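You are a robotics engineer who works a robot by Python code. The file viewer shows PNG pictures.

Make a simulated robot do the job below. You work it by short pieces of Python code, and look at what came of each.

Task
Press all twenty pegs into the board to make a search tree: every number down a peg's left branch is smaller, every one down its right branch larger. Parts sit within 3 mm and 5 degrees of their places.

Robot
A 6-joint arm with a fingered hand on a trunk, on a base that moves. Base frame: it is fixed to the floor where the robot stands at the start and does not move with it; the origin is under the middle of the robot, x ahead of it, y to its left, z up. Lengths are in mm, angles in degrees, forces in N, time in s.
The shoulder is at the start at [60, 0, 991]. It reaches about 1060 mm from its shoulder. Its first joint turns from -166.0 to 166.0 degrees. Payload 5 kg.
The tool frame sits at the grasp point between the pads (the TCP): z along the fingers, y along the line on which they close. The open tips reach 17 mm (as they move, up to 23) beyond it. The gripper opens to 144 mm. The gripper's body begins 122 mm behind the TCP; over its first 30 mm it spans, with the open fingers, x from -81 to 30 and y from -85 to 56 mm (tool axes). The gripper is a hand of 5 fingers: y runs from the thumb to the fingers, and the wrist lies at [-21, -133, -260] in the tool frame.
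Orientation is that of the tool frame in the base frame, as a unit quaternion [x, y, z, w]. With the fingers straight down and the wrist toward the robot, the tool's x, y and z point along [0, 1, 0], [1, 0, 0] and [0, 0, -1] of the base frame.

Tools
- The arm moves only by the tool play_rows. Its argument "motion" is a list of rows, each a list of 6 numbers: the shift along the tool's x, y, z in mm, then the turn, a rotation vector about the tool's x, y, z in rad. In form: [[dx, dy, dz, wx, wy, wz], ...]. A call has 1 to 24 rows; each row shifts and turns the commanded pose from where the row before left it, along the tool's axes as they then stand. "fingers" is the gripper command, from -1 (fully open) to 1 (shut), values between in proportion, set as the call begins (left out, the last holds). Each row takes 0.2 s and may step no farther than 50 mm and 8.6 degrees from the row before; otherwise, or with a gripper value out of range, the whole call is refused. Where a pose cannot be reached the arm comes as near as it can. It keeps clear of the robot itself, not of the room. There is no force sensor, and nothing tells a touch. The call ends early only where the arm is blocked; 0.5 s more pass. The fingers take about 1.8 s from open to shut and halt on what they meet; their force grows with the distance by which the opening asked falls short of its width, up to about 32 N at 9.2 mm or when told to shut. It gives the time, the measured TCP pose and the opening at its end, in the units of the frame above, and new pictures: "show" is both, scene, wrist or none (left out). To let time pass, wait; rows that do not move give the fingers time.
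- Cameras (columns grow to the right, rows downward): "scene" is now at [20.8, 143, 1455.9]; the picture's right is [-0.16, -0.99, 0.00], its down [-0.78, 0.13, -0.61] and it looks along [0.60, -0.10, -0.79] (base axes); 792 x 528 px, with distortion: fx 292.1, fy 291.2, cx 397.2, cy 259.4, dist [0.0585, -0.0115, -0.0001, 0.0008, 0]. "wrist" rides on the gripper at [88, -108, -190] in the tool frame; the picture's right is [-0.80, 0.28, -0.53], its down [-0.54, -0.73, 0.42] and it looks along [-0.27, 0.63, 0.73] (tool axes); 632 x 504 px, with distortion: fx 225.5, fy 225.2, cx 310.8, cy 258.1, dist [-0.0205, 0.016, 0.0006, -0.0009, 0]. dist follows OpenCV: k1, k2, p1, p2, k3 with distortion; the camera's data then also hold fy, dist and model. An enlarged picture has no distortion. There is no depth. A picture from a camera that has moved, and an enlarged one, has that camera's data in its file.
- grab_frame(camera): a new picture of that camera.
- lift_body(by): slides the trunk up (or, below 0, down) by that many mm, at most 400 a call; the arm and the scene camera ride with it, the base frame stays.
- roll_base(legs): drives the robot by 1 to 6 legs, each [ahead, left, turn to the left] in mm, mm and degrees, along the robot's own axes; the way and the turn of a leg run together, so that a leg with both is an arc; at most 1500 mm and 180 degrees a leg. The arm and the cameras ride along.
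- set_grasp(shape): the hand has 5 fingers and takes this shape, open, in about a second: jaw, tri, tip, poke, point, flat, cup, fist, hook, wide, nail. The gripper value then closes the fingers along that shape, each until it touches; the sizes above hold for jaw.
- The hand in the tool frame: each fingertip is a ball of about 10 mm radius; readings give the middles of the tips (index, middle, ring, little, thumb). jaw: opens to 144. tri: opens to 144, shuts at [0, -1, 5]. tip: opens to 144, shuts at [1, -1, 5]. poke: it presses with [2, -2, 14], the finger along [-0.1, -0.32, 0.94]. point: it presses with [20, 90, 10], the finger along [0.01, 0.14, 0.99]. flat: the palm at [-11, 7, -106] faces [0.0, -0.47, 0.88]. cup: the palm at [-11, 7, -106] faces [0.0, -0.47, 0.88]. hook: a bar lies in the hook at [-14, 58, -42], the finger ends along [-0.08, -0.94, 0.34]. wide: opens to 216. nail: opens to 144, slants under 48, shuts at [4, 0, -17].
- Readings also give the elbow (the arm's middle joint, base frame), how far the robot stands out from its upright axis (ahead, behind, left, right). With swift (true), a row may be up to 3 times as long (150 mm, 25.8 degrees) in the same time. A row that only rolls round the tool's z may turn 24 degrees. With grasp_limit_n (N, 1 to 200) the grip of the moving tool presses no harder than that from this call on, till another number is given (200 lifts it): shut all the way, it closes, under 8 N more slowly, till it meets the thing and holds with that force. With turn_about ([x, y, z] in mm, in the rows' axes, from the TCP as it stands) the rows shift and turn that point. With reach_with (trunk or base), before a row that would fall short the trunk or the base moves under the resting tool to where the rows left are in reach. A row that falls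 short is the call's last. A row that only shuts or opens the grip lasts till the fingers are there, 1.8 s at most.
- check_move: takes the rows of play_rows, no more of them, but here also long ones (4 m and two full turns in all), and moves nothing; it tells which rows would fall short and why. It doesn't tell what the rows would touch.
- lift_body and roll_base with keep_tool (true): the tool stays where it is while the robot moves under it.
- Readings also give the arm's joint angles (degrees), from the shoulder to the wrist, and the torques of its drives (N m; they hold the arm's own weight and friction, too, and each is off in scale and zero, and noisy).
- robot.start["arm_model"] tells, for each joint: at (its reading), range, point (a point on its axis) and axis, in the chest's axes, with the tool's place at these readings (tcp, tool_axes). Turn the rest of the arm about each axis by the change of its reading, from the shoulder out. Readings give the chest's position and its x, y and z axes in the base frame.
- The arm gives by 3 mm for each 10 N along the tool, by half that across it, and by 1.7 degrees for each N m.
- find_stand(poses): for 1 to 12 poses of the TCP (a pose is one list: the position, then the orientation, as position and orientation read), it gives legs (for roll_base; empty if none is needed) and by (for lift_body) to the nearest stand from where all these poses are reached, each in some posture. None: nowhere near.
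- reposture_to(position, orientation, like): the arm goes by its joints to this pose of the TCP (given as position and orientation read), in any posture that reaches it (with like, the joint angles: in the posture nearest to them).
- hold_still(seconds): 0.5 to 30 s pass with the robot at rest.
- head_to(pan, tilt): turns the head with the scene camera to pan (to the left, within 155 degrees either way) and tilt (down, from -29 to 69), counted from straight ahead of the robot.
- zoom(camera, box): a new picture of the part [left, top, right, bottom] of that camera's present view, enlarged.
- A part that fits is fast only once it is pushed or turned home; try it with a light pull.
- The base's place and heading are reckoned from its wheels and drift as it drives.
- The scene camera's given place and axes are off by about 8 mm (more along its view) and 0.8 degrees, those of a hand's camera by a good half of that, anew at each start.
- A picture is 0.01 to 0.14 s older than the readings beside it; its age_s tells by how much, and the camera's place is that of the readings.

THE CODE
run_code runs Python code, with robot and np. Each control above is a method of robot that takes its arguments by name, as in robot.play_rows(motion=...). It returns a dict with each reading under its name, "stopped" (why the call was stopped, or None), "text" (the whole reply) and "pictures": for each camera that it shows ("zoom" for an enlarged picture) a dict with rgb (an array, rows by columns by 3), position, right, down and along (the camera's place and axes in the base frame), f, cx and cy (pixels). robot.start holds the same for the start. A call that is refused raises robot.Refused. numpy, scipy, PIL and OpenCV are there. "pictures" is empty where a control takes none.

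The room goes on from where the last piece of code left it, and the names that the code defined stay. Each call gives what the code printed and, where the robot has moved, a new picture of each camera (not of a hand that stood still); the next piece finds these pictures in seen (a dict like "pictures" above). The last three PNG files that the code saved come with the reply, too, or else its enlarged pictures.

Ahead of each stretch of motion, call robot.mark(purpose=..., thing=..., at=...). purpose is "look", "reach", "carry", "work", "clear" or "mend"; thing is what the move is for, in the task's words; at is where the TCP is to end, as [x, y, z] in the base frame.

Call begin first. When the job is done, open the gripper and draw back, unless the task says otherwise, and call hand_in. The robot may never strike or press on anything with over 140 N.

Request:
begin()

```text
The code runs in /workdir/runs/start0.
time_s: 0.0
position: [537.9, 16.5, 1213.1]
orientation: [0.707, 0.707, 0.0, 0.0]
opening: 143.6
shape: jaw
fingertips: [[8.5, 81.2, 5.1], [-16.0, 82.0, 6.6], [-39.1, 83.5, 0.9], [-61.4, 79.9, -25.6], [-0.5, -82.9, 3.2]]
joint angles: [0.8, -13.8, 0.0, 90.9, -21.4, 77.8, -22.9]
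joint torques: [-0.36, -15.07, -0.81, -17.43, 0.13, -2.13, 0.05]
elbow: [13.7, 1.4, 1344.7]
trunk travel left (down, up): [-400.0, 190.0]
robot x, y, heading: [-0.3, 4.1, -0.1]
stands out: [646.0, 319.0, 319.0, 319.0]
chest position: [0.6, 0.6, 990.7]
chest axes: [[1.0, 0.0, -0.0004], [0.0, 1.0, -0.0004], [0.0004, 0.0004, 1.0]]
head pan, tilt: [-9.5, 52.3]
at 0 s; pictures: scene, wrist
```

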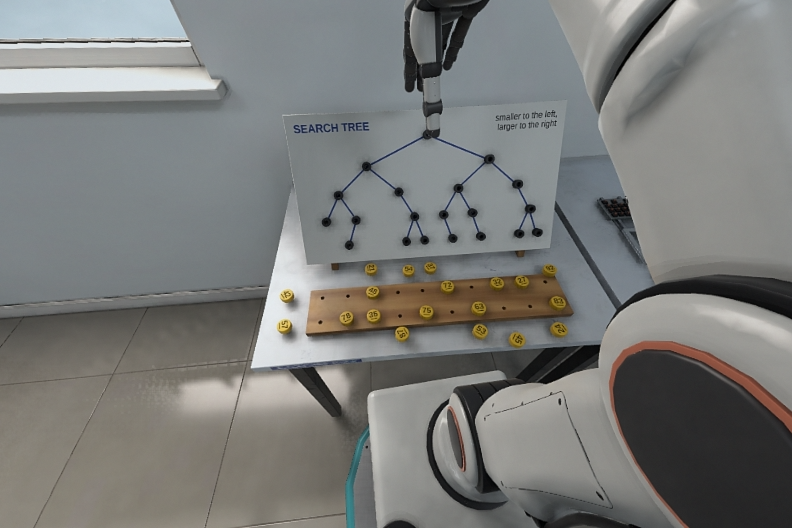

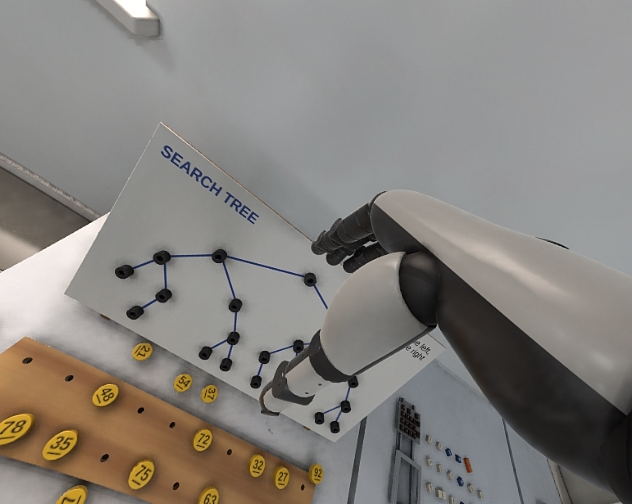

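```python
import json
from PIL import Image
print({k:v for k,v in robot.start.items() if k not in('pictures','text')})
for c,p in robot.start['pictures'].items():
    print(c,{k:v for k,v in p.items() if k!='rgb'})
Z={}
Z['board']=robot.zoom(camera='scene',box=[270,90,580,290])['pictures']['zoom']
Z['pl']=robot.zoom(camera='scene',box=[260,240,440,360])['pictures']['zoom']
Z['pr']=robot.zoom(camera='scene',box=[410,240,590,360])['pictures']['zoom']
for k,p in Z.items():
    print(k,p['rgb'].shape,{k:v for k,v in p.items() if k!='rgb'})
```

```text
{'stopped': None, 'time_s': 0.0, 'position': [537.9, 16.5, 1213.1], 'orientation': [0.707, 0.707, 0.0, 0.0], 'opening': 143.6, 'shape': 'jaw', 'fingertips': [[8.5, 81.2, 5.1], [-16.0, 82.0, 6.6], [-39.1, 83.5, 0.9], [-61.4, 79.9, -25.6], [-0.5, -82.9, 3.2]], 'joint angles': [0.8, -13.8, 0.0, 90.9, -21.4, 77.8, -22.9], 'joint torques': [-0.36, -15.07, -0.81, -17.43, 0.13, -2.13, 0.05], 'elbow': [13.7, 1.4, 1344.7], 'trunk travel left (down, up)': [-400.0, 190.0], 'robot x, y, heading': [-0.3, 4.1, -0.1], 'stands out': [646.0, 319.0, 319.0, 319.0], 'chest position': [0.6, 0.6, 990.7], 'chest axes': [[1.0, 0.0, -0.0004], [0.0, 1.0, -0.0004], [0.0004, 0.0004, 1.0]], 'head pan, tilt': [-9.5, 52.3], 'arm_model': {'at': [0.85, -13.83, 0.0, 90.92, -21.43, 77.84, -22.89], 'range': [[-164.0, 164.0], [-84.0, 118.0], [0.0, 0.0], [2.0, 147.0], [-164.0, 164.0], [-164.0, 164.0], [-172.0, 172.0]], 'point': [[59.7, -0.3, -171.4], [59.6, -0.4, 0.3], [34.2, -0.1, 103.3], [12.9, 0.1, 353.1], [132.1, -1.7, 420.6], [403.9, -5.7, 483.0], [446.1, -5.7, 427.2]], 'axis': [[0.0004, 0.0004, -1.0], [0.0148, 0.9999, 0.0004], [0.0, 0.0, 0.0], [0.0148, 0.9999, 0.0004], [0.9745, -0.0145, 0.2238], [0.5701, 0.7978, -0.1961], [0.6021, 0.0003, -0.7984]], 'slides':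 [False, False, False, False, False, False, False], 'tcp': [537.4, 15.7, 222.9], 'tool_axes': [[0.0, 1.0, 0.0004], [1.0, 0.0, 0.0004], [0.0004, 0.0004, -1.0]]}}
scene {'position': array([  20.8,  143. , 1455.9]), 'right': array([-1.642e-01, -9.864e-01,  5.000e-04]), 'down': array([-0.7804,  0.1296, -0.6118]), 'along': array([ 0.6034, -0.1008, -0.791 ]), 'f': 292.1, 'cx': 397.2, 'cy': 259.4, 'fy': 291.2, 'dist': array([ 0.0585, -0.0115, -0.0001,  0.0008,  0.    ]), 'model': 'radial', 'age_s': 0.111}
wrist {'position': array([ 430.5,  103.9, 1401.2]), 'right': array([ 0.2837, -0.796 ,  0.5348]), 'down': array([-0.7259, -0.5427, -0.4227]), 'along': array([ 0.6267, -0.2682, -0.7317]), 'f': 225.5, 'cx': 310.8, 'cy': 258.1, 'fy': 225.2, 'dist': array([-0.0205,  0.016 ,  0.0006, -0.0009,  0.    ]), 'model': 'radial', 'age_s': 0.103}
board (524, 792, 3) {'position': array([  20.8,  143. , 1455.9]), 'right': array([-1.642e-01, -9.864e-01,  5.000e-04]), 'down': array([-0.7804,  0.1296, -0.6118]), 'along': array([ 0.6034, -0.1008, -0.791 ]), 'f': 759.1, 'cx': 327.2, 'cy': 438.7, 'age_s': 0.111}
pl (524, 792, 3) {'position': array([  20.8,  143. , 1455.9]), 'right': array([-1.642e-01, -9.864e-01,  5.000e-04]), 'down': array([-0.7804,  0.1296, -0.6118]), 'along': array([ 0.6034, -0.1008, -0.791 ]), 'f': 1279.7, 'cx': 599.6, 'cy': 85.0, 'age_s': 0.111}
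pr (524, 792, 3) {'position': array([  20.8,  143. , 1455.9]), 'right': array([-1.642e-01, -9.864e-01,  5.000e-04]), 'down': array([-0.7804,  0.1296, -0.6118]), 'along': array([ 0.6034, -0.1008, -0.791 ]), 'f': 1278.9, 'cx': -44.0, 'cy': 85.0, 'age_s': 0.111}
at 0 s; pictures: 002_zoom.png, 003_zoom.png, 004_zoom.png
```

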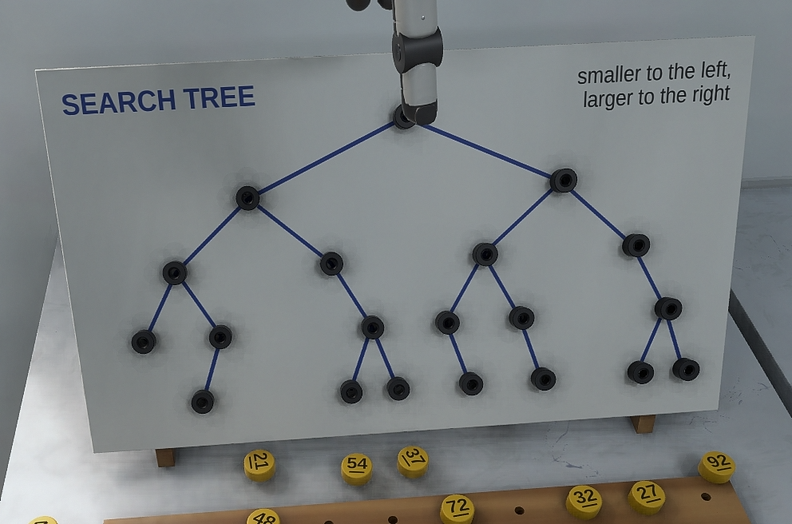

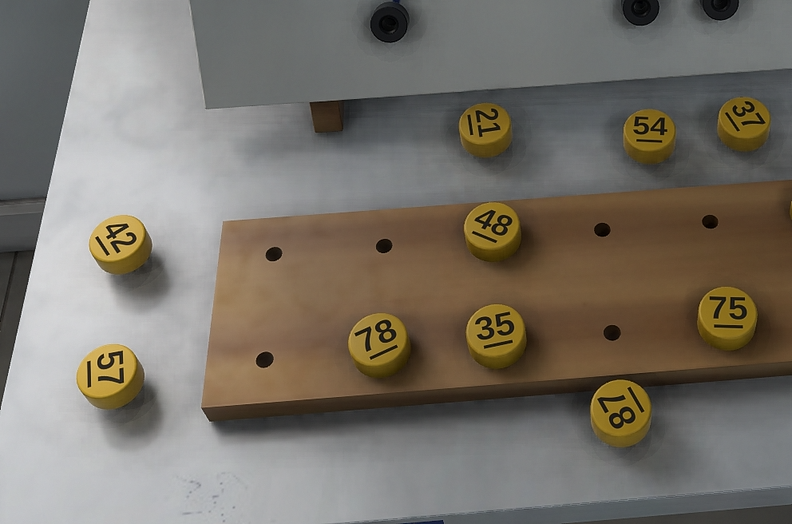

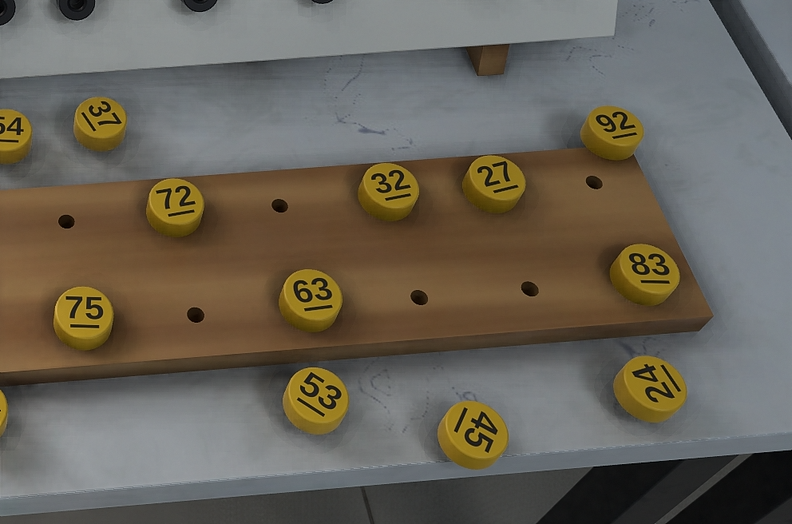

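```python
Z['a']=robot.zoom(camera='scene',box=[480,130,720,400])['pictures']['zoom']
Z['b']=robot.zoom(camera='wrist',box=[0,300,340,504])['pictures']['zoom']
Z['c']=robot.zoom(camera='wrist',box=[290,330,560,504])['pictures']['zoom']
```

```text
at 0 s; pictures: 005_zoom.png, 006_zoom.png, 007_zoom.png
```

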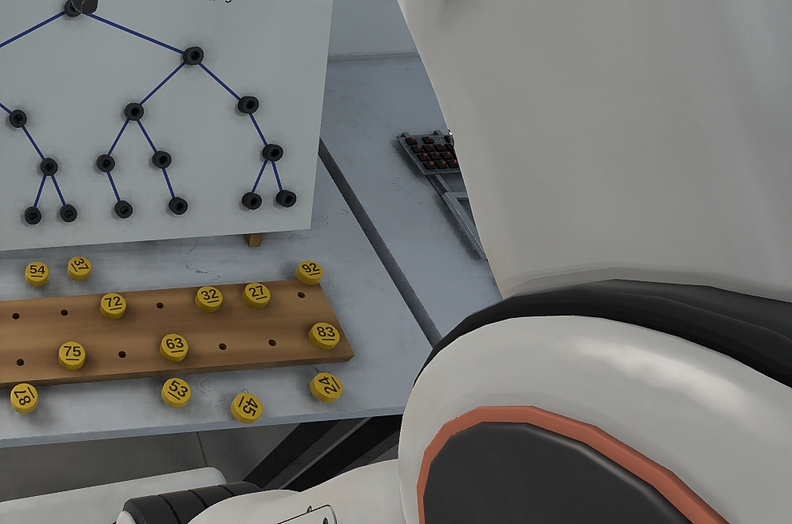

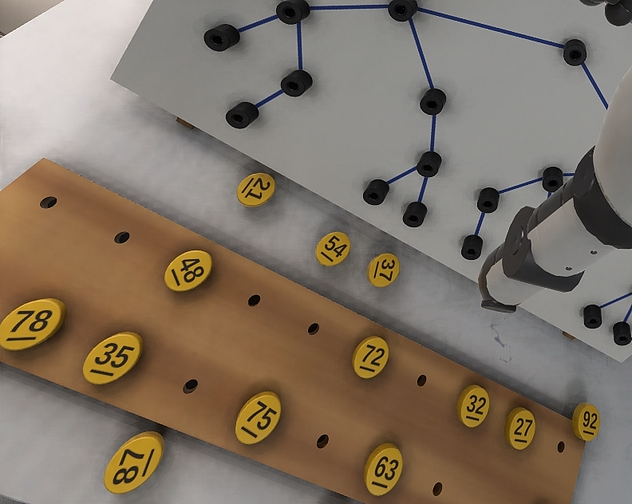

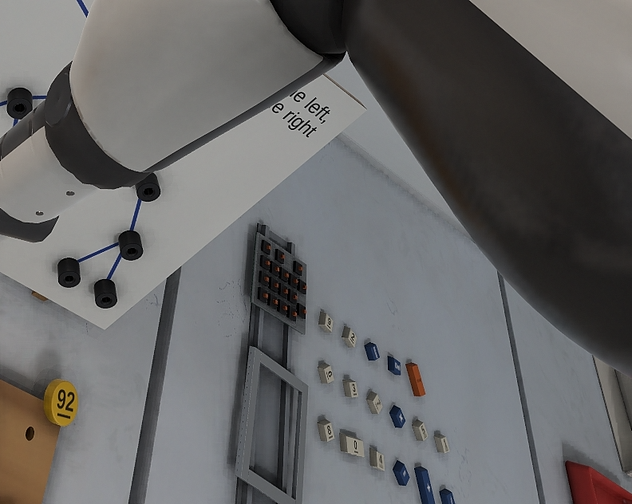

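```python
import cv2
from scipy.spatial.transform import Rotation as Rot
from scipy.optimize import least_squares
def ray(p,u,v):
    if 'dist' in p and p.get('dist') is not None:
        K=np.array([[p['f'],0,p['cx']],[0,p.get('fy',p['f']),p['cy']],[0,0,1]])
        x,y=cv2.undistortPoints(np.array([[[u,v]]],float),K,np.array(p['dist']))[0,0]
    else:
        x=(u-p['cx'])/p['f'];y=(v-p['cy'])/p['f']
    d=x*np.array(p['right'])+y*np.array(p['down'])+np.array(p['along'])
    return np.array(p['position'],float),d/np.linalg.norm(d)
def proj(p,X):
    X=np.atleast_2d(X)-np.array(p['position'])
    c=np.stack([X@np.array(p['right']),X@np.array(p['down']),X@np.array(p['along'])],1)
    x=c[:,0]/c[:,2];y=c[:,1]/c[:,2]
    if p.get('dist') is not None:
        k1,k2,p1,p2,k3=p['dist'];r2=x*x+y*y;s=1+k1*r2+k2*r2**2+k3*r2**3
        x,y=x*s+2*p1*x*y+p2*(r2+2*x*x),y*s+p1*(r2+2*y*y)+2*p2*x*y
    return np.stack([p['f']*x+p['cx'],p.get('fy',p['f'])*y+p['cy']],1)
def tri(rays):
    A=np.zeros((3,3));b=np.zeros(3)
    for o,d in rays:
        M=np.eye(3)-np.outer(d,d);A+=M;b+=M@o
    X=np.linalg.solve(A,b)
    return X,[float(np.linalg.norm(np.cross(X-o,d))) for o,d in rays]
def onz(p,u,v,z):
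    o,d=ray(p,u,v);return o+d*(z-o[2])/d[2]
np.set_printoptions(precision=1,suppress=True,linewidth=160)
for n,a,b in [('hole00',('pl',274,254),('b',48,202)),('hole01',('pl',384,246),('b',122,237)),('hole03',('pl',602,229),('b',254,300)),('hole04',('pl',710,221),('b',314,328)),('hole13',('pl',612,332),('b',191,386)),('hole09',('pr',594,182),('b',561,447)),
  ('p48',('pl',492,225),('b',188,269)),('p21',('pl',485,124),('b',255,188)),('p54',('pl',650,130),('b',333,248)),('p87',('pl',620,407),('b',133,461)),('p92',('pr',614,127),('b',589,421)),('p75',('pl',728,312),('b',258,416)),
  ('LLL',('board',143,343),('b',216,38)),('LLRL',('board',202,403),('b',237,117)),('LRRL',('board',351,393),('b',373,195)),('L',('board',247,199),('b',399,9)),('root',('board',404,118),('b',574,54)),('RLLR',('board',472,385),('b',471,251)),
  ('cornerBL',('board',93,452),('b',111,78)),('cornerBR',('board',718,409),('c',105,328)),('cornerTR',('board',755,36),('c',366,109)),('RRRL',('board',642,373),('c',69,277)),('RRRR',('board',688,370),('c',106,299))]:
    X,e=tri([ray(Z[a[0]],*a[1:]),ray(Z[b[0]],*b[1:])]);print(n,X,np.round(e,1))
Z['d']=robot.zoom(camera='scene',box=[265,275,335,345])['pictures']['zoom']
Z['e']=robot.zoom(camera='scene',box=[490,250,610,350])['pictures']['zoom']
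Z['f']=robot.zoom(camera='wrist',box=[0,110,330,380])['pictures']['zoom']
```

```text
hole00 [412.4 269.3 829.4] [6.1 6.1]
hole01 [407.9 208.  827.9] [5.9 5.9]
hole03 [398.5  84.4 826.6] [5.9 5.9]
hole04 [394.1  22.  825. ] [5.8 5.8]
hole13 [333.6  89.3 826.7] [5.4 5.4]
hole09 [ 369.5 -291.9  821.7] [5.6 5.6]
p48 [403.6 146.6 840.3] [6.3 6.3]
p21 [478.8 143.3 833.9] [6.9 6.9]
p54 [458.2  45.9 832.3] [6.5 6.5]
p87 [288.1  93.7 832.9] [6. 6.]
p92 [ 399.4 -316.2  830.7] [5.3 5.3]
p75 [329.4  27.9 837.4] [6.4 6.4]
LLL [559.4 237.9 940.8] [6.8 6.8]
LLRL [519.8 191.1 888.3] [6.6 6.6]
LRRL [509.6  43.6 884.9] [6.2 6.2]
L [ 623.4  122.8 1041.9] [6. 6.]
root [ 656.8  -30.1 1085.1] [4.3 4.3]
RLLR [501.2 -79.7 882.1] [5.7 5.7]
cornerBL [512.1 305.8 844.1] [5.8 5.8]
cornerBR [ 465.3 -348.6  832.1] [6. 6.]
cornerTR [ 676.7 -369.6 1121.7] [4. 4.]
RRRL [ 488.6 -256.7  880.5] [5.4 5.4]
RRRR [ 484.3 -304.8  880.8] [5.3 5.3]
at 0 s; pictures: 008_zoom.png, 009_zoom.png, 010_zoom.png
```

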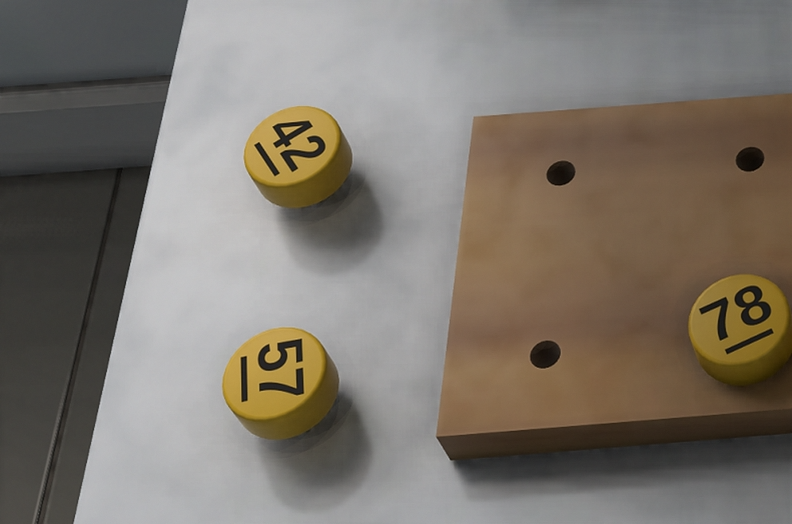

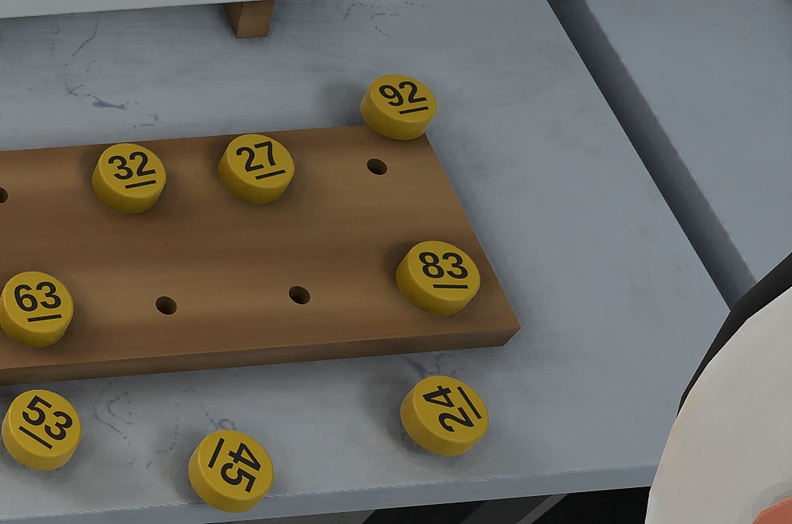

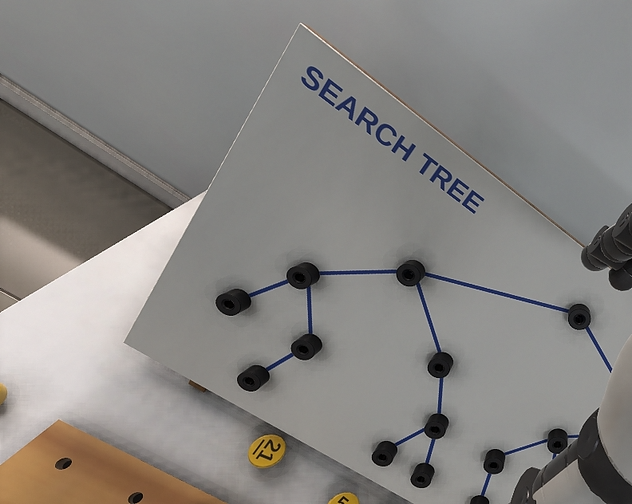

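```python
def yellow(rgb):
    h=cv2.cvtColor(rgb,cv2.COLOR_RGB2HSV)
    return ((h[...,0]>19)&(h[...,0]<32)&(h[...,1]>140)&(h[...,2]>60)).astype(np.uint8)
for c in ['scene','wrist']:
    p=robot.start['pictures'][c]
    m=cv2.morphologyEx(yellow(p['rgb']),cv2.MORPH_CLOSE,np.ones((3,3)))
    n,l,st,ce=cv2.connectedComponentsWithStats(m)
    print(c,[(np.round(ce[i]).tolist(),int(st[i,4])) for i in range(1,n)])
p=robot.start['pictures']['scene']
for uv in [(251,369),(600,343),(555,203),(620,305),(295,188),(605,156)]:
    print(uv,onz(p,*uv,800))
Z['g']=robot.zoom(camera='scene',box=[200,330,620,528])['pictures']['zoom']
Z['h']=robot.zoom(camera='scene',box=[340,215,472,300])['pictures']['zoom']
Z['i']=robot.zoom(camera='wrist',box=[420,380,632,504])['pictures']['zoom']
```

```text
scene [([430.0, 268.0], 94), ([371.0, 269.0], 92), ([549.0, 271.0], 123), ([408.0, 271.0], 94), ([496.0, 283.0], 152), ([521.0, 282.0], 156), ([447.0, 287.0], 148), ([373.0, 293.0], 126), ([287.0, 296.0], 87), ([557.0, 303.0], 195), ([478.0, 308.0], 177), ([426.0, 312.0], 165), ([373.0, 316.0], 156), ([347.0, 319.0], 142), ([284.0, 327.0], 119), ([558.0, 330.0], 170), ([479.0, 331.0], 157), ([402.0, 333.0], 162), ([517.0, 340.0], 169)]
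wrist [([142.0, 351.0], 257), ([183.0, 382.0], 241), ([105.0, 395.0], 406), ([209.0, 394.0], 218), ([14.0, 428.0], 698), ([202.0, 440.0], 311), ([60.0, 445.0], 677), ([256.0, 465.0], 277), ([141.0, 474.0], 506), ([315.0, 473.0], 206), ([281.0, 477.0], 267), ([73.0, 497.0], 354), ([209.0, 496.0], 261)]
(251, 369) [276.1 421.3 800. ]
(600, 343) [ 208.3 -354.9  800. ]
(555, 203) [ 667.3 -487.7  800. ]
(620, 305) [ 290.5 -458.7  800. ]
(295, 188) [888.2 357.  800. ]
(605, 156) [ 878.7 -789.7  800. ]
at 0 s; pictures: 011_zoom.png, 012_zoom.png, 013_zoom.png
```

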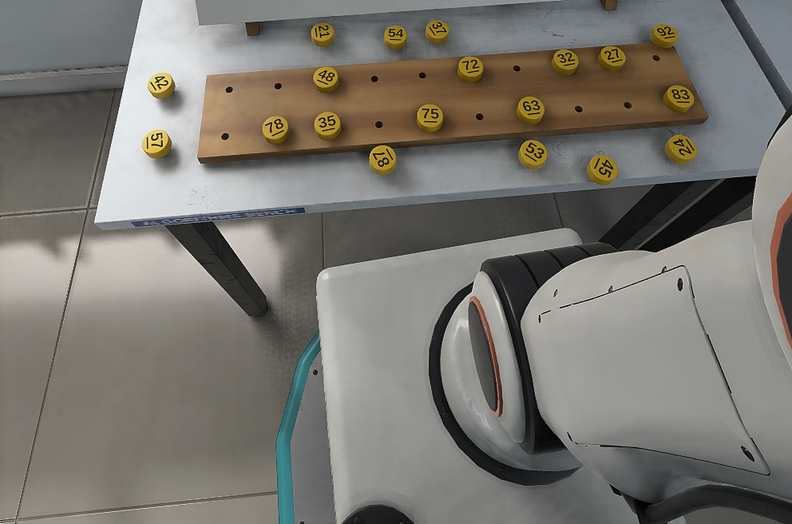

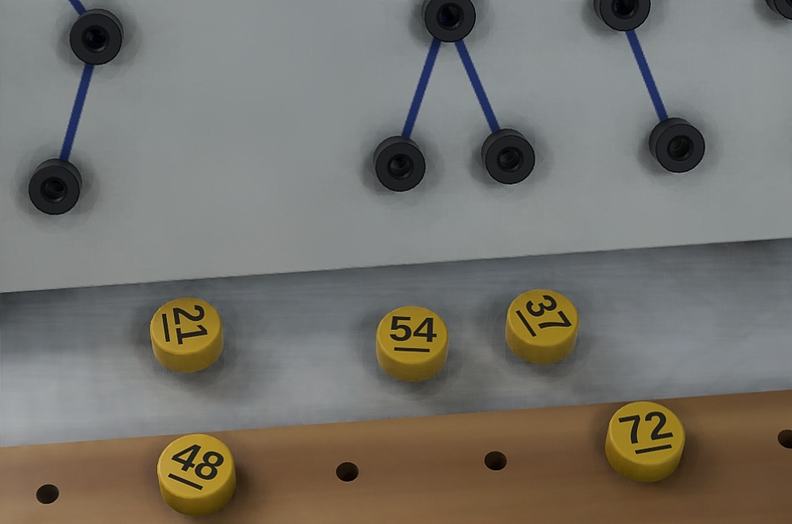

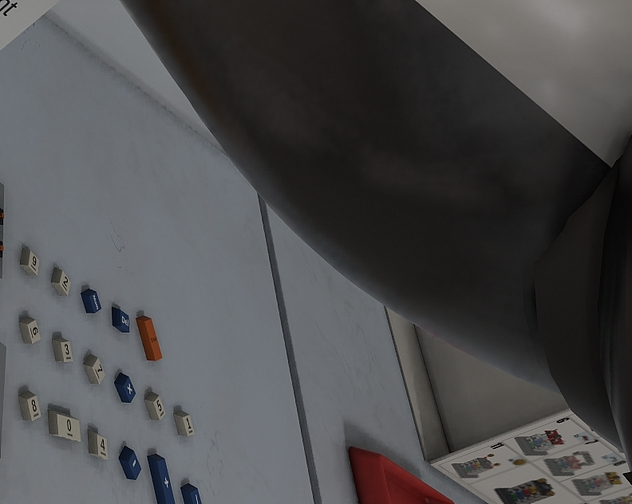

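```python
import os,pickle,glob
def zoomc(cam,u,v,k=6):
    W,H=(792,528) if cam=='scene' else (632,504)
    w,h=W/k,H/k
    l=min(max(u-w/2,0),W-w);t=min(max(v-h/2,0),H-h)
    return robot.zoom(camera=cam,box=[int(round(l)),int(round(t)),int(round(l))+int(round(w)),int(round(t))+int(round(h))])['pictures']['zoom']
def mosaic(cam,box,k=6):
    """undistorted stitched picture of a box of the present view"""
    W,H=(792,528) if cam=='scene' else (632,504)
    w,h=W/k,H/k
    nx=max(1,int(np.ceil((box[2]-box[0]-w)/(w*0.85)))+1);ny=max(1,int(np.ceil((box[3]-box[1]-h)/(h*0.85)))+1)
    us=np.linspace(box[0]+w/2,box[2]-w/2,nx) if nx>1 else [(box[0]+box[2])/2]
    vs=np.linspace(box[1]+h/2,box[3]-h/2,ny) if ny>1 else [(box[1]+box[3])/2]
    T=[zoomc(cam,u,v,k) for v in vs for u in us]
    F=(292.1 if cam=='scene' else 225.5)*k
    x0=min(-t['cx']/t['f'] for t in T);x1=max((t['rgb'].shape[1]-t['cx'])/t['f'] for t in T)
    y0=min(-t['cy']/t['f'] for t in T);y1=max((t['rgb'].shape[0]-t['cy'])/t['f'] for t in T)
    cx,cy=-x0*F,-y0*F;Wm,Hm=int((x1-x0)*F),int((y1-y0)*F)
    acc=np.zeros((Hm,Wm,3),np.float32);ws=np.zeros((Hm,Wm),np.float32)
    for t in T:
        s=F/t['f'];M=np.array([[s,0,cx-s*t['cx']],[0,s,cy-s*t['cy']]])
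        hh,ww=t['rgb'].shape[:2]
        wt=np.minimum.outer(np.minimum(np.arange(hh),np.arange(hh)[::-1]),np.minimum(np.arange(ww),np.arange(ww)[::-1])).astype(np.float32)
        wt=np.clip(wt-2,0,30)
        a=cv2.warpAffine(t['rgb'].astype(np.float32),M,(Wm,Hm),flags=cv2.INTER_LINEAR);b=cv2.warpAffine(wt,M,(Wm,Hm))
        acc+=a*b[...,None];ws+=b
    out={k_:T[0][k_] for k_ in('position','right','down','along')}
    out.update(rgb=(acc/np.maximum(ws,1e-6)[...,None]).clip(0,255).astype(np.uint8),f=F,cx=cx,cy=cy,tiles=T)
    return out
def save(name,rgb,s=1):
    if s!=1: rgb=cv2.resize(rgb,None,fx=s,fy=s,interpolation=cv2.INTER_AREA if s<1 else cv2.INTER_CUBIC)
    Image.fromarray(rgb).save(name)
MS0=mosaic('scene',[255,95,600,365]);MW0=mosaic('wrist',[0,110,450,504],4)
print(MS0['rgb'].shape,MW0['rgb'].shape,[(t['f'],t['rgb'].shape) for t in MS0['tiles'][:4]])
save('ms0.png',MS0['rgb']);save('mw0.png',MW0['rgb'])
```

```text
(1604, 2055, 3) (1585, 1797, 3) [(1764.9, (524, 792, 3)), (1768.3, (524, 792, 3)), (1756.8, (524, 792, 3)), (1744.0, (524, 792, 3))]
at 0 s; pictures: mw0.png
```

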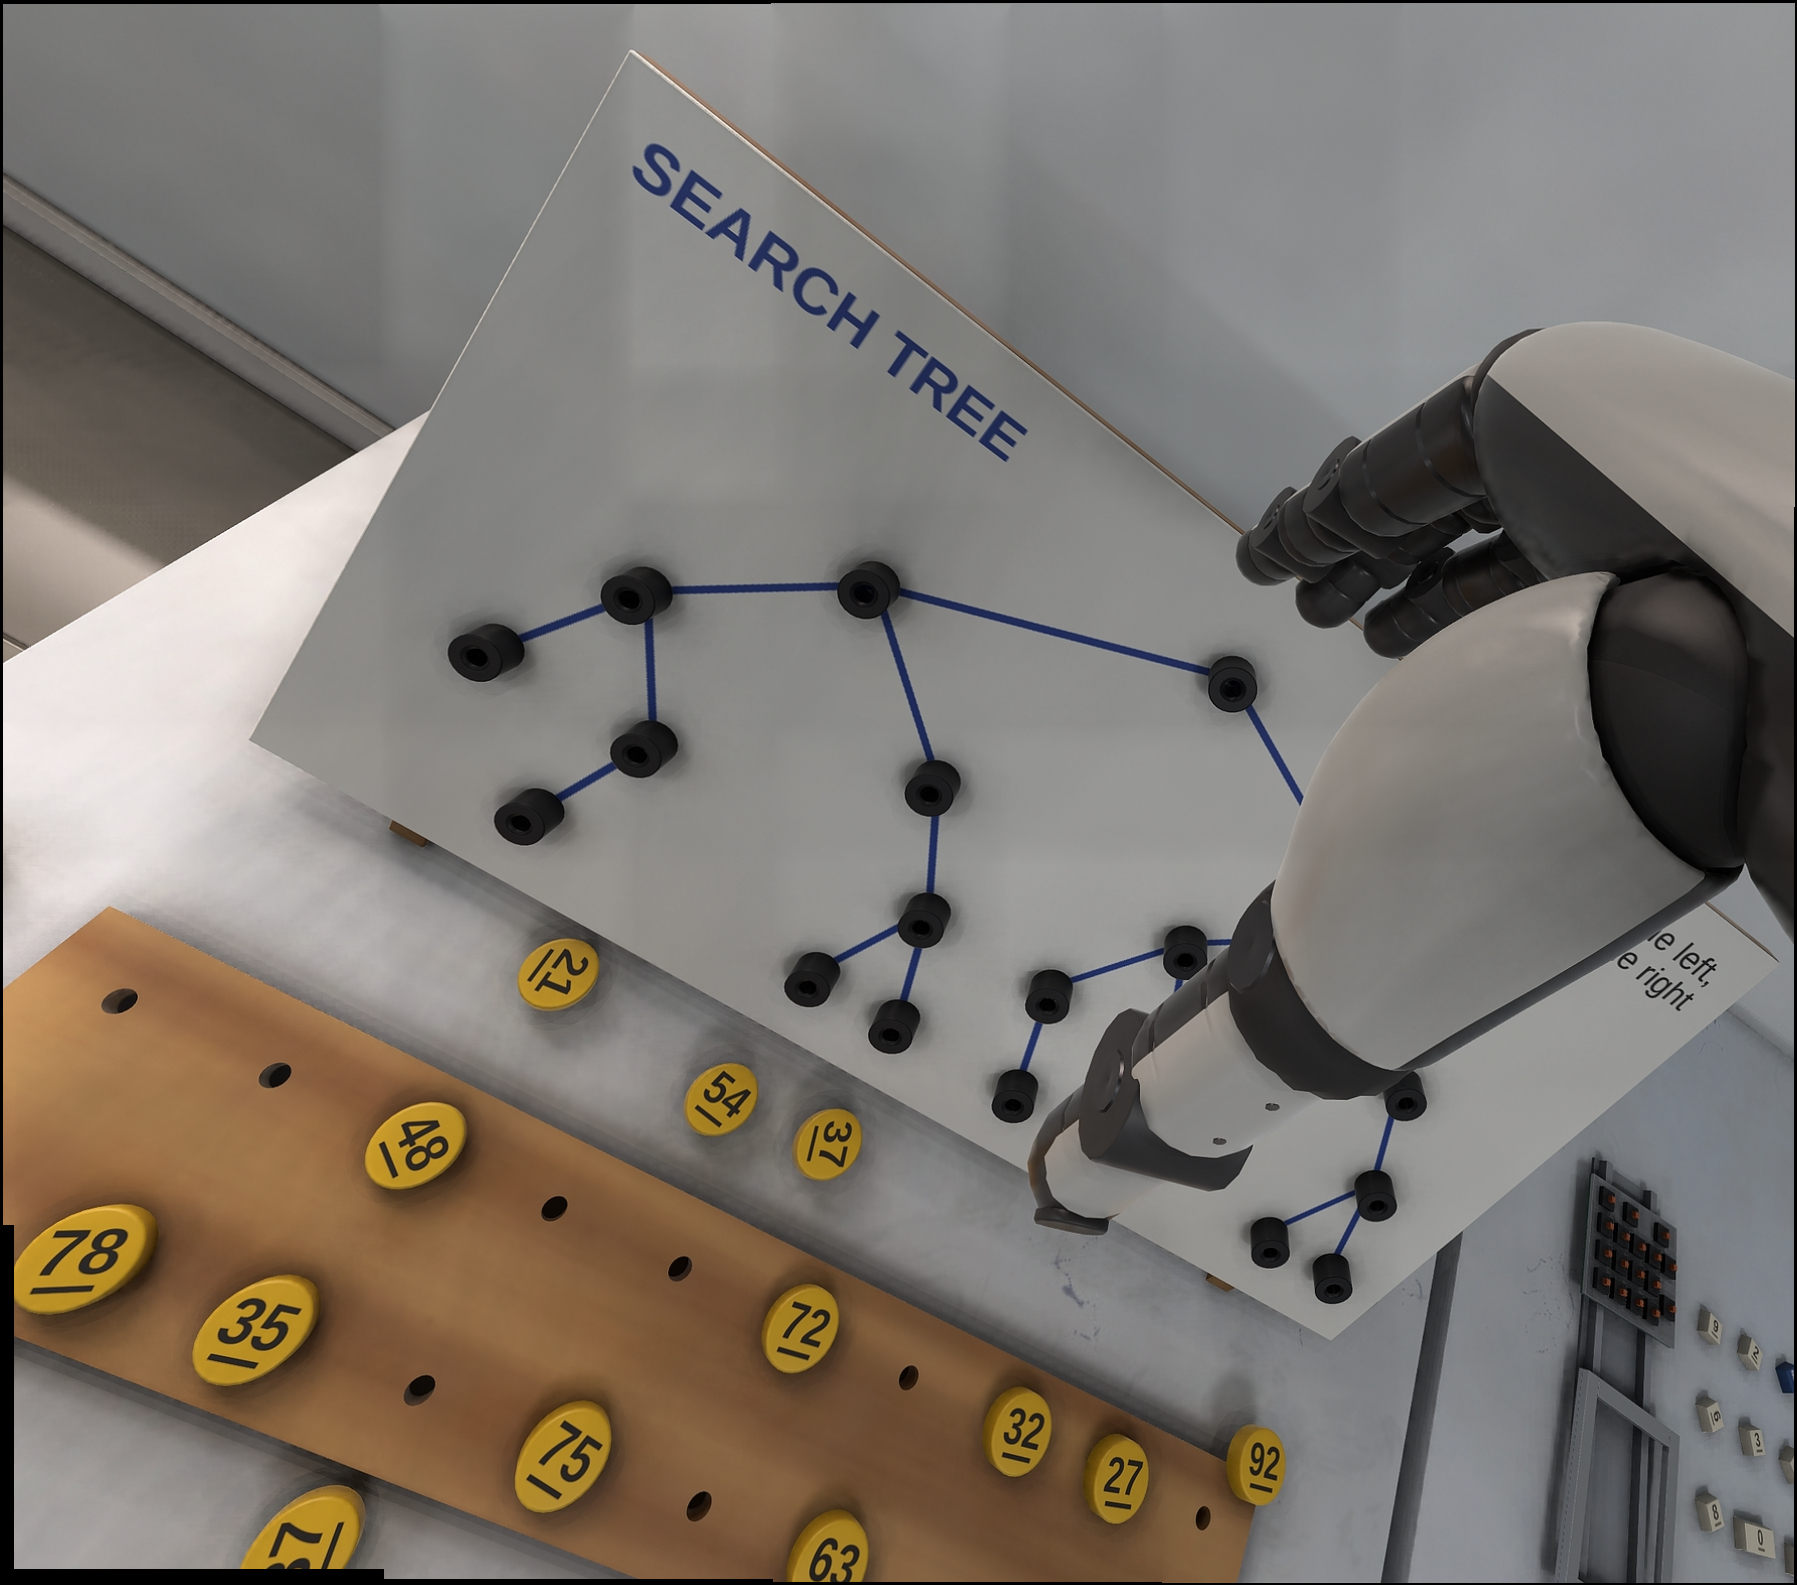

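View /workdir/runs/start0/ms0.png

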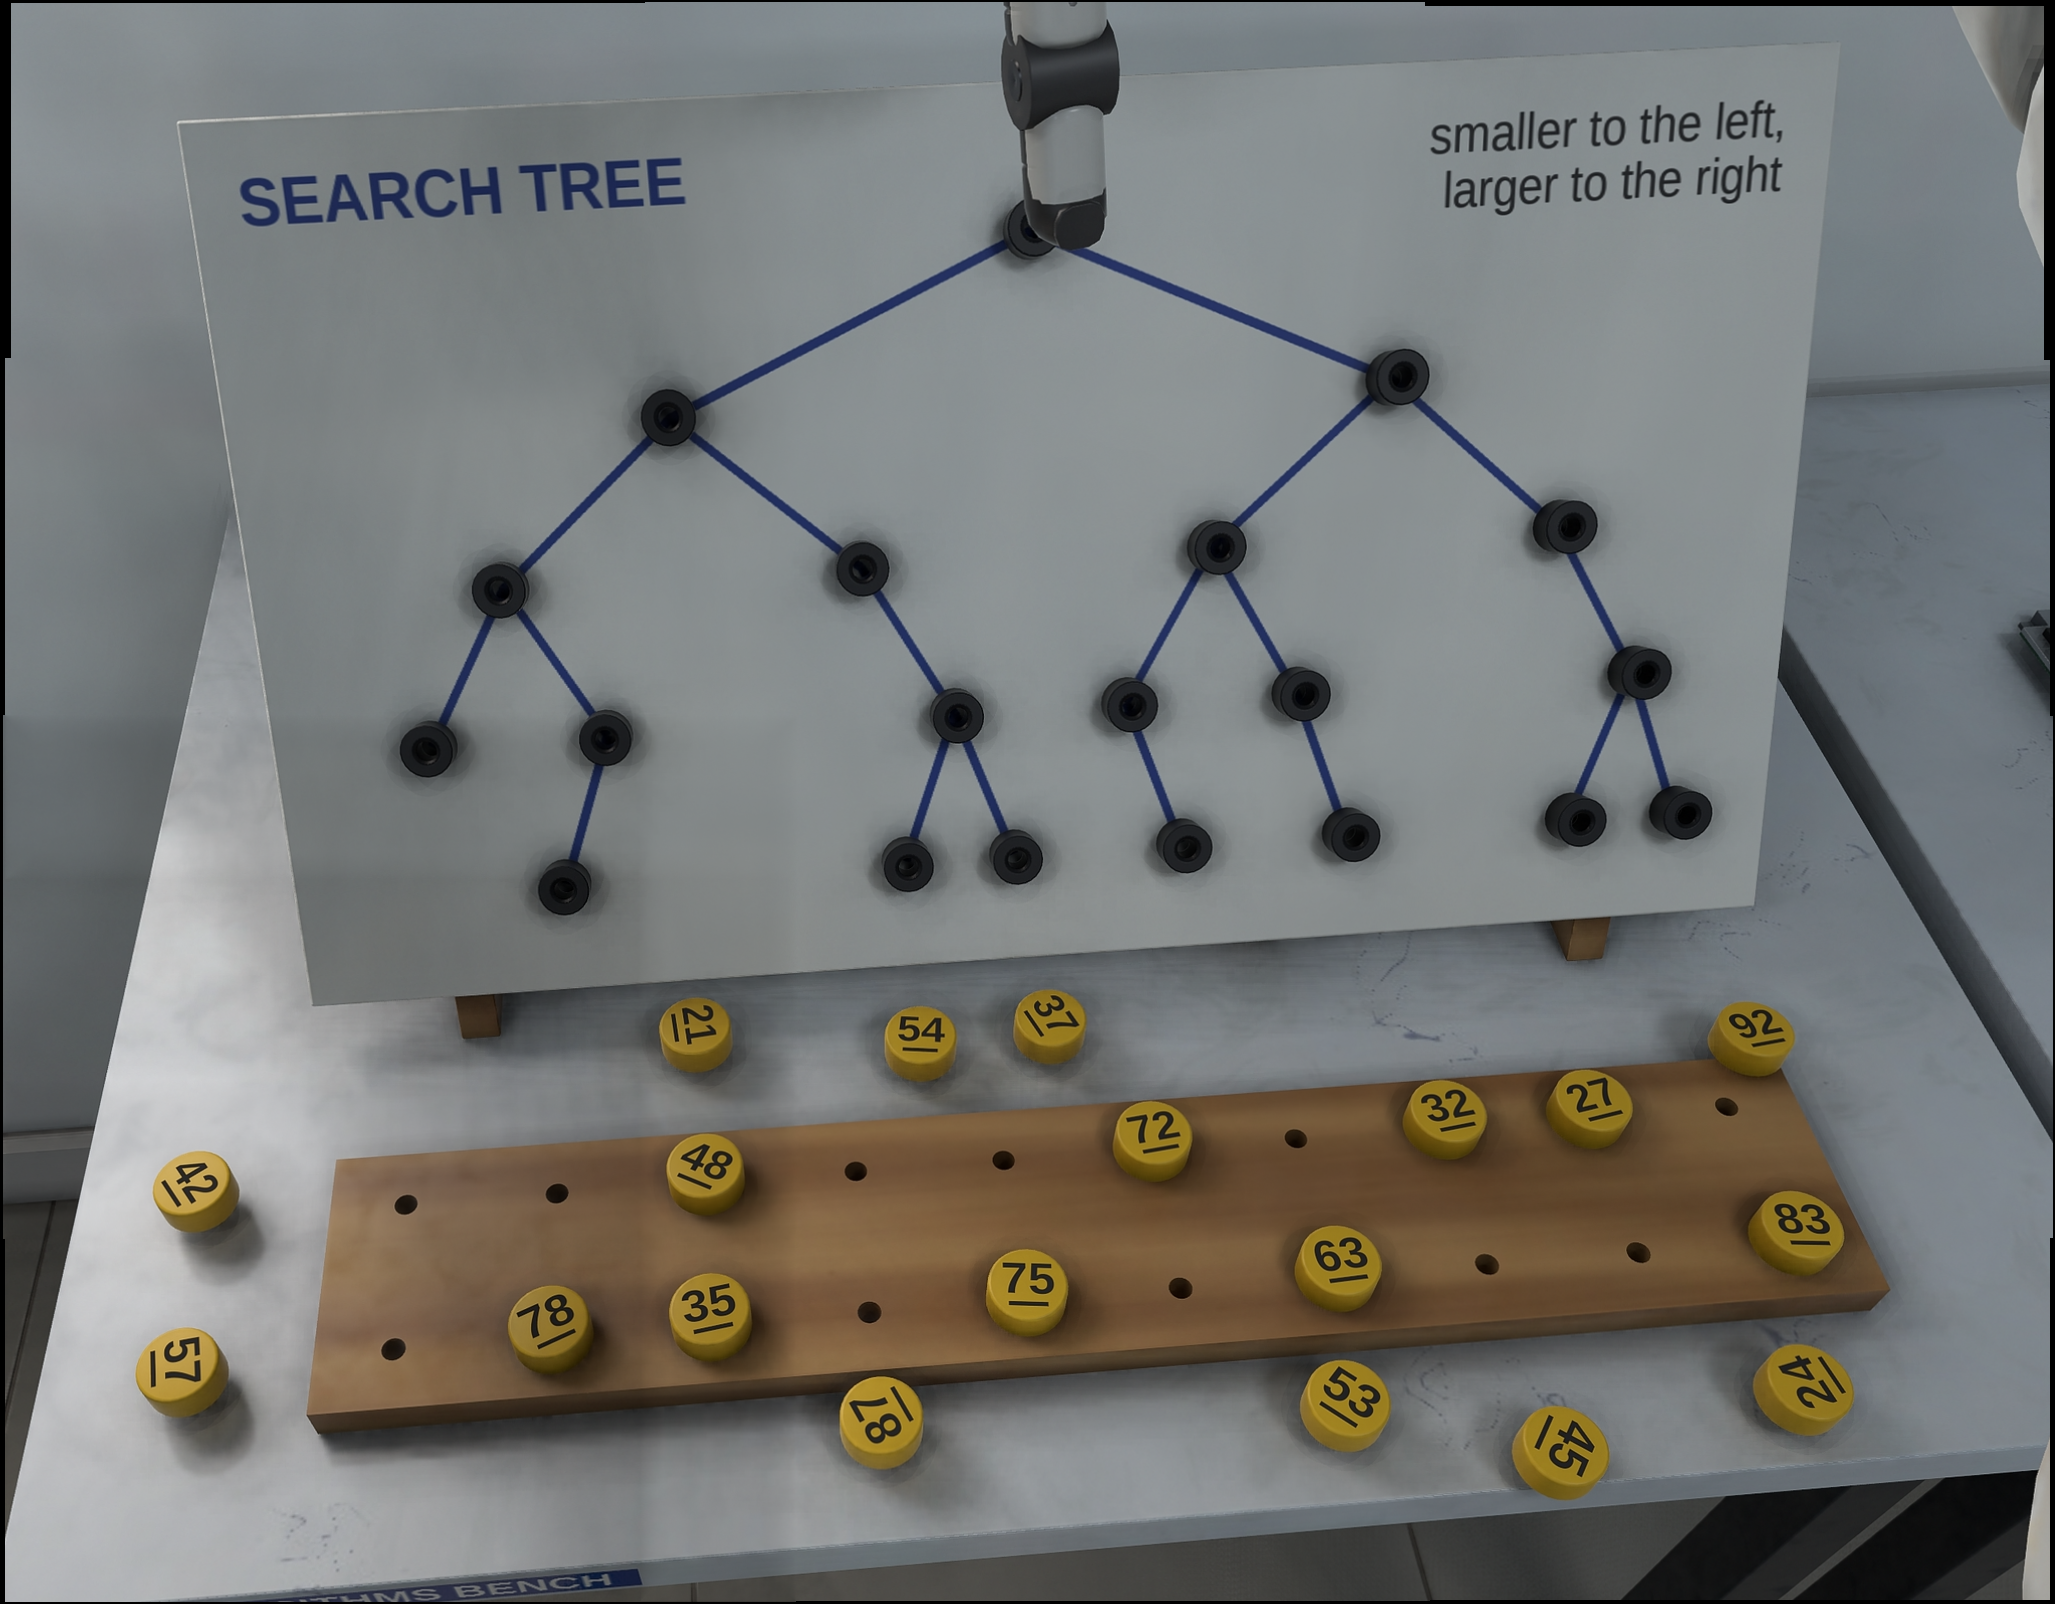

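```python
AM=robot.start['arm_model']
JI=[0,1,3,4,5,6]
PT=np.array(AM['point'],float)[JI];AX=np.array(AM['axis'],float)[JI];AX/=np.linalg.norm(AX,axis=1)[:,None]
Q0=np.array(AM['at'])[JI];RNG=np.array(AM['range'])[JI]
T0=np.eye(4);T0[:3,:3]=np.array(AM['tool_axes']).T;T0[:3,3]=AM['tcp']
def rod(a,t):
    K=np.array([[0,-a[2],a[1]],[a[2],0,-a[0]],[-a[1],a[0],0]]);return np.eye(3)+np.sin(t)*K+(1-np.cos(t))*K@K
def fk(q,full=False):
    T=np.eye(4);P=[];A=[]
    for i in range(6):
        P.append(T[:3,:3]@PT[i]+T[:3,3]);A.append(T[:3,:3]@AX[i])
        R=rod(AX[i],np.radians(q[i]-Q0[i]));E=np.eye(4);E[:3,:3]=R;E[:3,3]=PT[i]-R@PT[i];T=T@E
    T=T@T0
    return (T,np.array(P),np.array(A)) if full else T
def ik(p,R,q,it=60):
    q=np.array(q,float)
    for _ in range(it):
        T,P,A=fk(q,True)
        e=np.r_[p-T[:3,3],300*Rot.from_matrix(R@T[:3,:3].T).as_rotvec()]
        if np.linalg.norm(e)<0.05:break
        J=np.vstack([np.cross(A,T[:3,3]-P).T,300*A.T])
        dq=J.T@np.linalg.solve(J@J.T+25*np.eye(6),e)
        m=np.abs(dq).max()
        if m>0.3:dq*=0.3/m
        q=np.clip(q+np.degrees(dq),RNG[:,0],RNG[:,1])
    return q,np.linalg.norm(e),np.linalg.svd(J if 'J' in dir() else np.eye(6),compute_uv=False)[-1]
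# sockets in scene mosaic (face centres) & wrist mosaic
SN=['LLL','LL','LLRL','LLR','L','LR','LRRL','LRR','LRRR','root','RLL','RLLR','RL','RLR','RLRR','R','RR','RRRL','RRR','RRRR']
sS=dict(LLL=(426,751),LL=(498,591),LLRL=(563,890),LLR=(605,741),L=(668,418),LR=(863,570),LRRL=(908,867),LRR=(958,718),LRRR=(1018,860),root=(1033,229),RLL=(1133,707),RLLR=(1187,848),RL=(1220,548),RLR=(1305,696),RLRR=(1355,837),R=(1403,376),RR=(1572,526),RRRL=(1582,822),RRR=(1647,674),RRRR=(1688,815))
sW=dict(LLL=(477,657),LL=(628,598),LLRL=(520,823),LLR=(636,755),L=(864,594),LR=(929,794),LRRL=(808,987),LRR=(921,928),LRRR=(890,1035),root=(1233,689),RLL=(1047,1004),RLLR=(1012,1105),RL=(1185,960),RRRL=(1270,1252),RRR=(1377,1205),RRRR=(1333,1289))
rS={'00':(406,1204),'01':(557,1193),'03':(855,1171),'04':(1003,1160),'06':(1295,1138),'09':(1726,1106),'10':(393,1349),'13':(869,1312),'15':(1180,1288),'17':(1487,1264),'18':(1638,1252)}
rW={'00':(120,1001),'01':(275,1075),'03':(554,1208),'04':(680,1269),'06':(908,1377),'09':(1203,1518),'13':(419,1389),'15':(699,1506)}
def pert(p,x):
    q=dict(p);C=np.array([p['right'],p['down'],p['along']]).T
    u,_,vt=np.linalg.svd(C);C=u@vt
    q['position']=np.array(p['position'])+C@x[:3];C=C@Rot.from_rotvec(np.radians(x[3:6])).as_matrix()
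    q['right'],q['down'],q['along']=C.T;return q
def bframe(yaw,tilt):
    a,t=np.radians(yaw),np.radians(tilt)
    f=np.array([np.cos(a),np.sin(a),0]);r=np.array([np.sin(a),-np.cos(a),0])
    up=f*np.sin(t)+np.array([0,0,np.cos(t)]);n=np.cross(r,up)
    return r,up,n
def res(x):
    cs,cw=pert(MS0,x[:6]),pert(MW0,x[6:12]);r,up,n=bframe(x[12],x[13]);o=x[14:17]
    out=[x[:6]/[4,4,7,.5,.5,.5],x[6:12]/[2.5,2.5,4,.3,.3,.3],x[23+18:23+20]*100]
    for i,s in enumerate(SN):
        X=o+r*x[23+2*i]+up*x[24+2*i]
        out.append(proj(cs,X)[0]-sS[s])
        if s in sW: out.append(proj(cw,X)[0]-sW[s])
    rr,ff,_=bframe(x[20],90)
    for k in rS:
        X=x[17:20]+rr*int(k[1])*x[21]-ff*int(k[0])*x[22]
        out.append(proj(cs,X)[0]-rS[k])
        if k in rW: out.append(proj(cw,X)[0]-rW[k])
    return np.concatenate(out)
x0=np.r_[np.zeros(12),-4,35,657,-30,1085,412,269,828,-4,62,65,np.zeros(40)]
s=least_squares(res,x0);x=s.x;print(np.sqrt(np.mean(s.fun**2)))
np.set_printoptions(precision=2)
print(x[:12],x[12:23])
for i,n in enumerate(SN):print(n,x[23+2*i:25+2*i])
XB0=x.copy()
```

```text
0.3442396782987611
[-1.32  0.2   0.24  0.08 -0.71  0.06  0.44  0.28  0.15 -0.09  0.06  0.01] [  -4.37   35.46  649.24  -24.   1093.62  413.06  273.93  829.46   -4.46   61.84   64.82]
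LLL [-258.33 -187.83]
LL [-221.9  -125.07]
LLRL [-208.47 -250.8 ]
LLR [-184.73 -188.51]
L [-147.64  -62.53]
LR [ -73.79 -125.6 ]
LRRL [ -60.89 -250.9 ]
LRR [ -36.98 -188.51]
LRRR [ -13.62 -251.3 ]
root [0. 0.]
RLL [  36.82 -188.56]
RLLR [  59.95 -251.24]
RL [  73.81 -125.63]
RLR [ 110.59 -188.74]
RLRR [ 133.81 -251.29]
R [148.21 -62.38]
RR [ 221.82 -125.38]
RRRL [ 234.32 -251.53]
RRR [ 258.48 -188.81]
RRRR [ 281.75 -251.79]
at 0 s; pictures: none, as the robot has not moved
```

```python
cs0,cw0=pert(MS0,XB0[:6]),pert(MW0,XB0[6:12])
pS={42:(192,1183),57:(178,1364),21:(695,1026),54:(921,1035),37:(1050,1018),92:(1756,1030),48:(705,1165),72:(1154,1132),32:(1448,1110),27:(1595,1100),78:(549,1320),35:(710,1308),75:(1028,1284),63:(1342,1260),83:(1803,1224),87:(881,1414),53:(1349,1397),45:(1566,1444),24:(1810,1381)}
pW={21:(558,973),54:(721,1098),37:(828,1143),48:(415,1145),78:(84,1259),35:(254,1330),75:(563,1456),72:(801,1329),32:(1020,1433),27:(1120,1480),92:(1262,1466)}
def barang(p,c,z,a,b):
    A,B=onz(p,*a,z),onz(p,*b,z);d=B-A;u=np.array([-d[1],d[0]]);m=(A+B)/2
    if u@(c-m)[:2]<0:u=-u
    return np.degrees(np.arctan2(u[1],u[0]))
bars={42:((163,1181),(180,1206)),57:((155,1351),(153,1386)),21:((675,1014),(678,1042)),54:((903,1049),(937,1050)),37:((1026,1014),(1043,1036)),92:((1753,1046),(1783,1040)),48:((679,1177),(711,1189)),72:((1143,1152),(1178,1146)),32:((1441,1130),(1475,1125)),27:((1590,1120),(1622,1112)),78:((538,1347),(574,1332)),35:((694,1332),(732,1326)),75:((1009,1304),(1048,1304)),63:((1330,1282),(1367,1277)),83:((1790,1242),(1829,1243)),87:((896,1386),(912,1421)),53:((1322,1405),(1358,1426)),45:((1551,1417),(1536,1449)),24:((1817,1357),(1844,1391))}
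PEG={};ANG={}
for k in pS:
    inr=k in(48,72,32,27,78,35,75,63,83)
    if k in pW:
        X,e=tri([ray(cs0,*pS[k]),ray(cw0,*pW[k])])
    else: X,e=onz(cs0,*pS[k],843 if inr else 837),0
    PEG[k]=X;ANG[k]=barang(cs0,X,X[2],*bars[k]);print(k,inr,X,np.round(e,2),round(ANG[k]))
r,up,n=bframe(XB0[12],XB0[13]);o=XB0[14:17]
for a,b in [((313,1005),(250,739)),((1754,906),(1331,1339)),((178,122),(632,52)),((1839,43),(1778,960))]:
    X,e=tri([ray(cs0,*a),ray(cw0,*b)]);print(X,np.round(e,2),(X-o)@np.array([r,up,n]).T)
print(tri([ray(cs0,464,1038),ray(cw0,390,829)]),tri([ray(cs0,336,1160),ray(cw0,110,906)]))
```

```text
42 False [432.88 359.24 837.  ] 0 -59
57 False [351.57 358.84 837.  ] 0 -88
21 False [478.6  147.24 836.56] [0.14 0.14] -91
54 False [458.01  50.9  835.92] [0.45 0.45] -12
37 False [457.74  -6.65 835.87] [0.29 0.29] -70
92 False [ 398.03 -303.75  840.92] [0.22 0.22] 3
48 True [403.25 150.46 843.01] [0.17 0.17] -32
72 True [388.86 -33.97 842.7 ] [0.4 0.4] 2
32 True [ 379.39 -157.19  842.61] [0.34 0.34] 0
27 True [ 374.69 -219.69  841.52] [0.48 0.48] 6
78 True [343.87 216.55 842.83] [0.37 0.37] 16
35 True [338.96 155.55 842.89] [0.29 0.29] 1
75 True [329.6   32.46 841.8 ] [0.53 0.53] -9
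63 True [319.22 -91.24 843.  ] 0 -1
83 True [ 304.95 -275.91  843.  ] 0 -11
87 False [288.1   96.99 837.  ] 0 103
53 False [266.35 -77.32 837.  ] 0 -44
45 False [ 235.76 -149.86  837.  ] 0 -134
24 False [ 244.49 -250.07  837.  ] 0 102
[512.68 311.06 843.06] [0.01 0.01] [-323.67 -297.9   -13.66]
[ 462.82 -334.84  841.56] [0.18 0.18] [ 324.15 -299.4   -14.14]
[ 714.96  295.09 1130.89] [0.43 0.43] [-323.17   54.26  -11.95]
[ 668.22 -351.95 1128.65] [0.02 0.02] [325.55  54.01 -15.45]
(array([507.33, 251.28, 811.96]), [0.030474696586171926, 0.03047469658616495]) (array([439.81, 302.87, 828.81]), [0.16082102508628904, 0.16082102508624987])
at 0 s; pictures: none, as the robot has not moved
```

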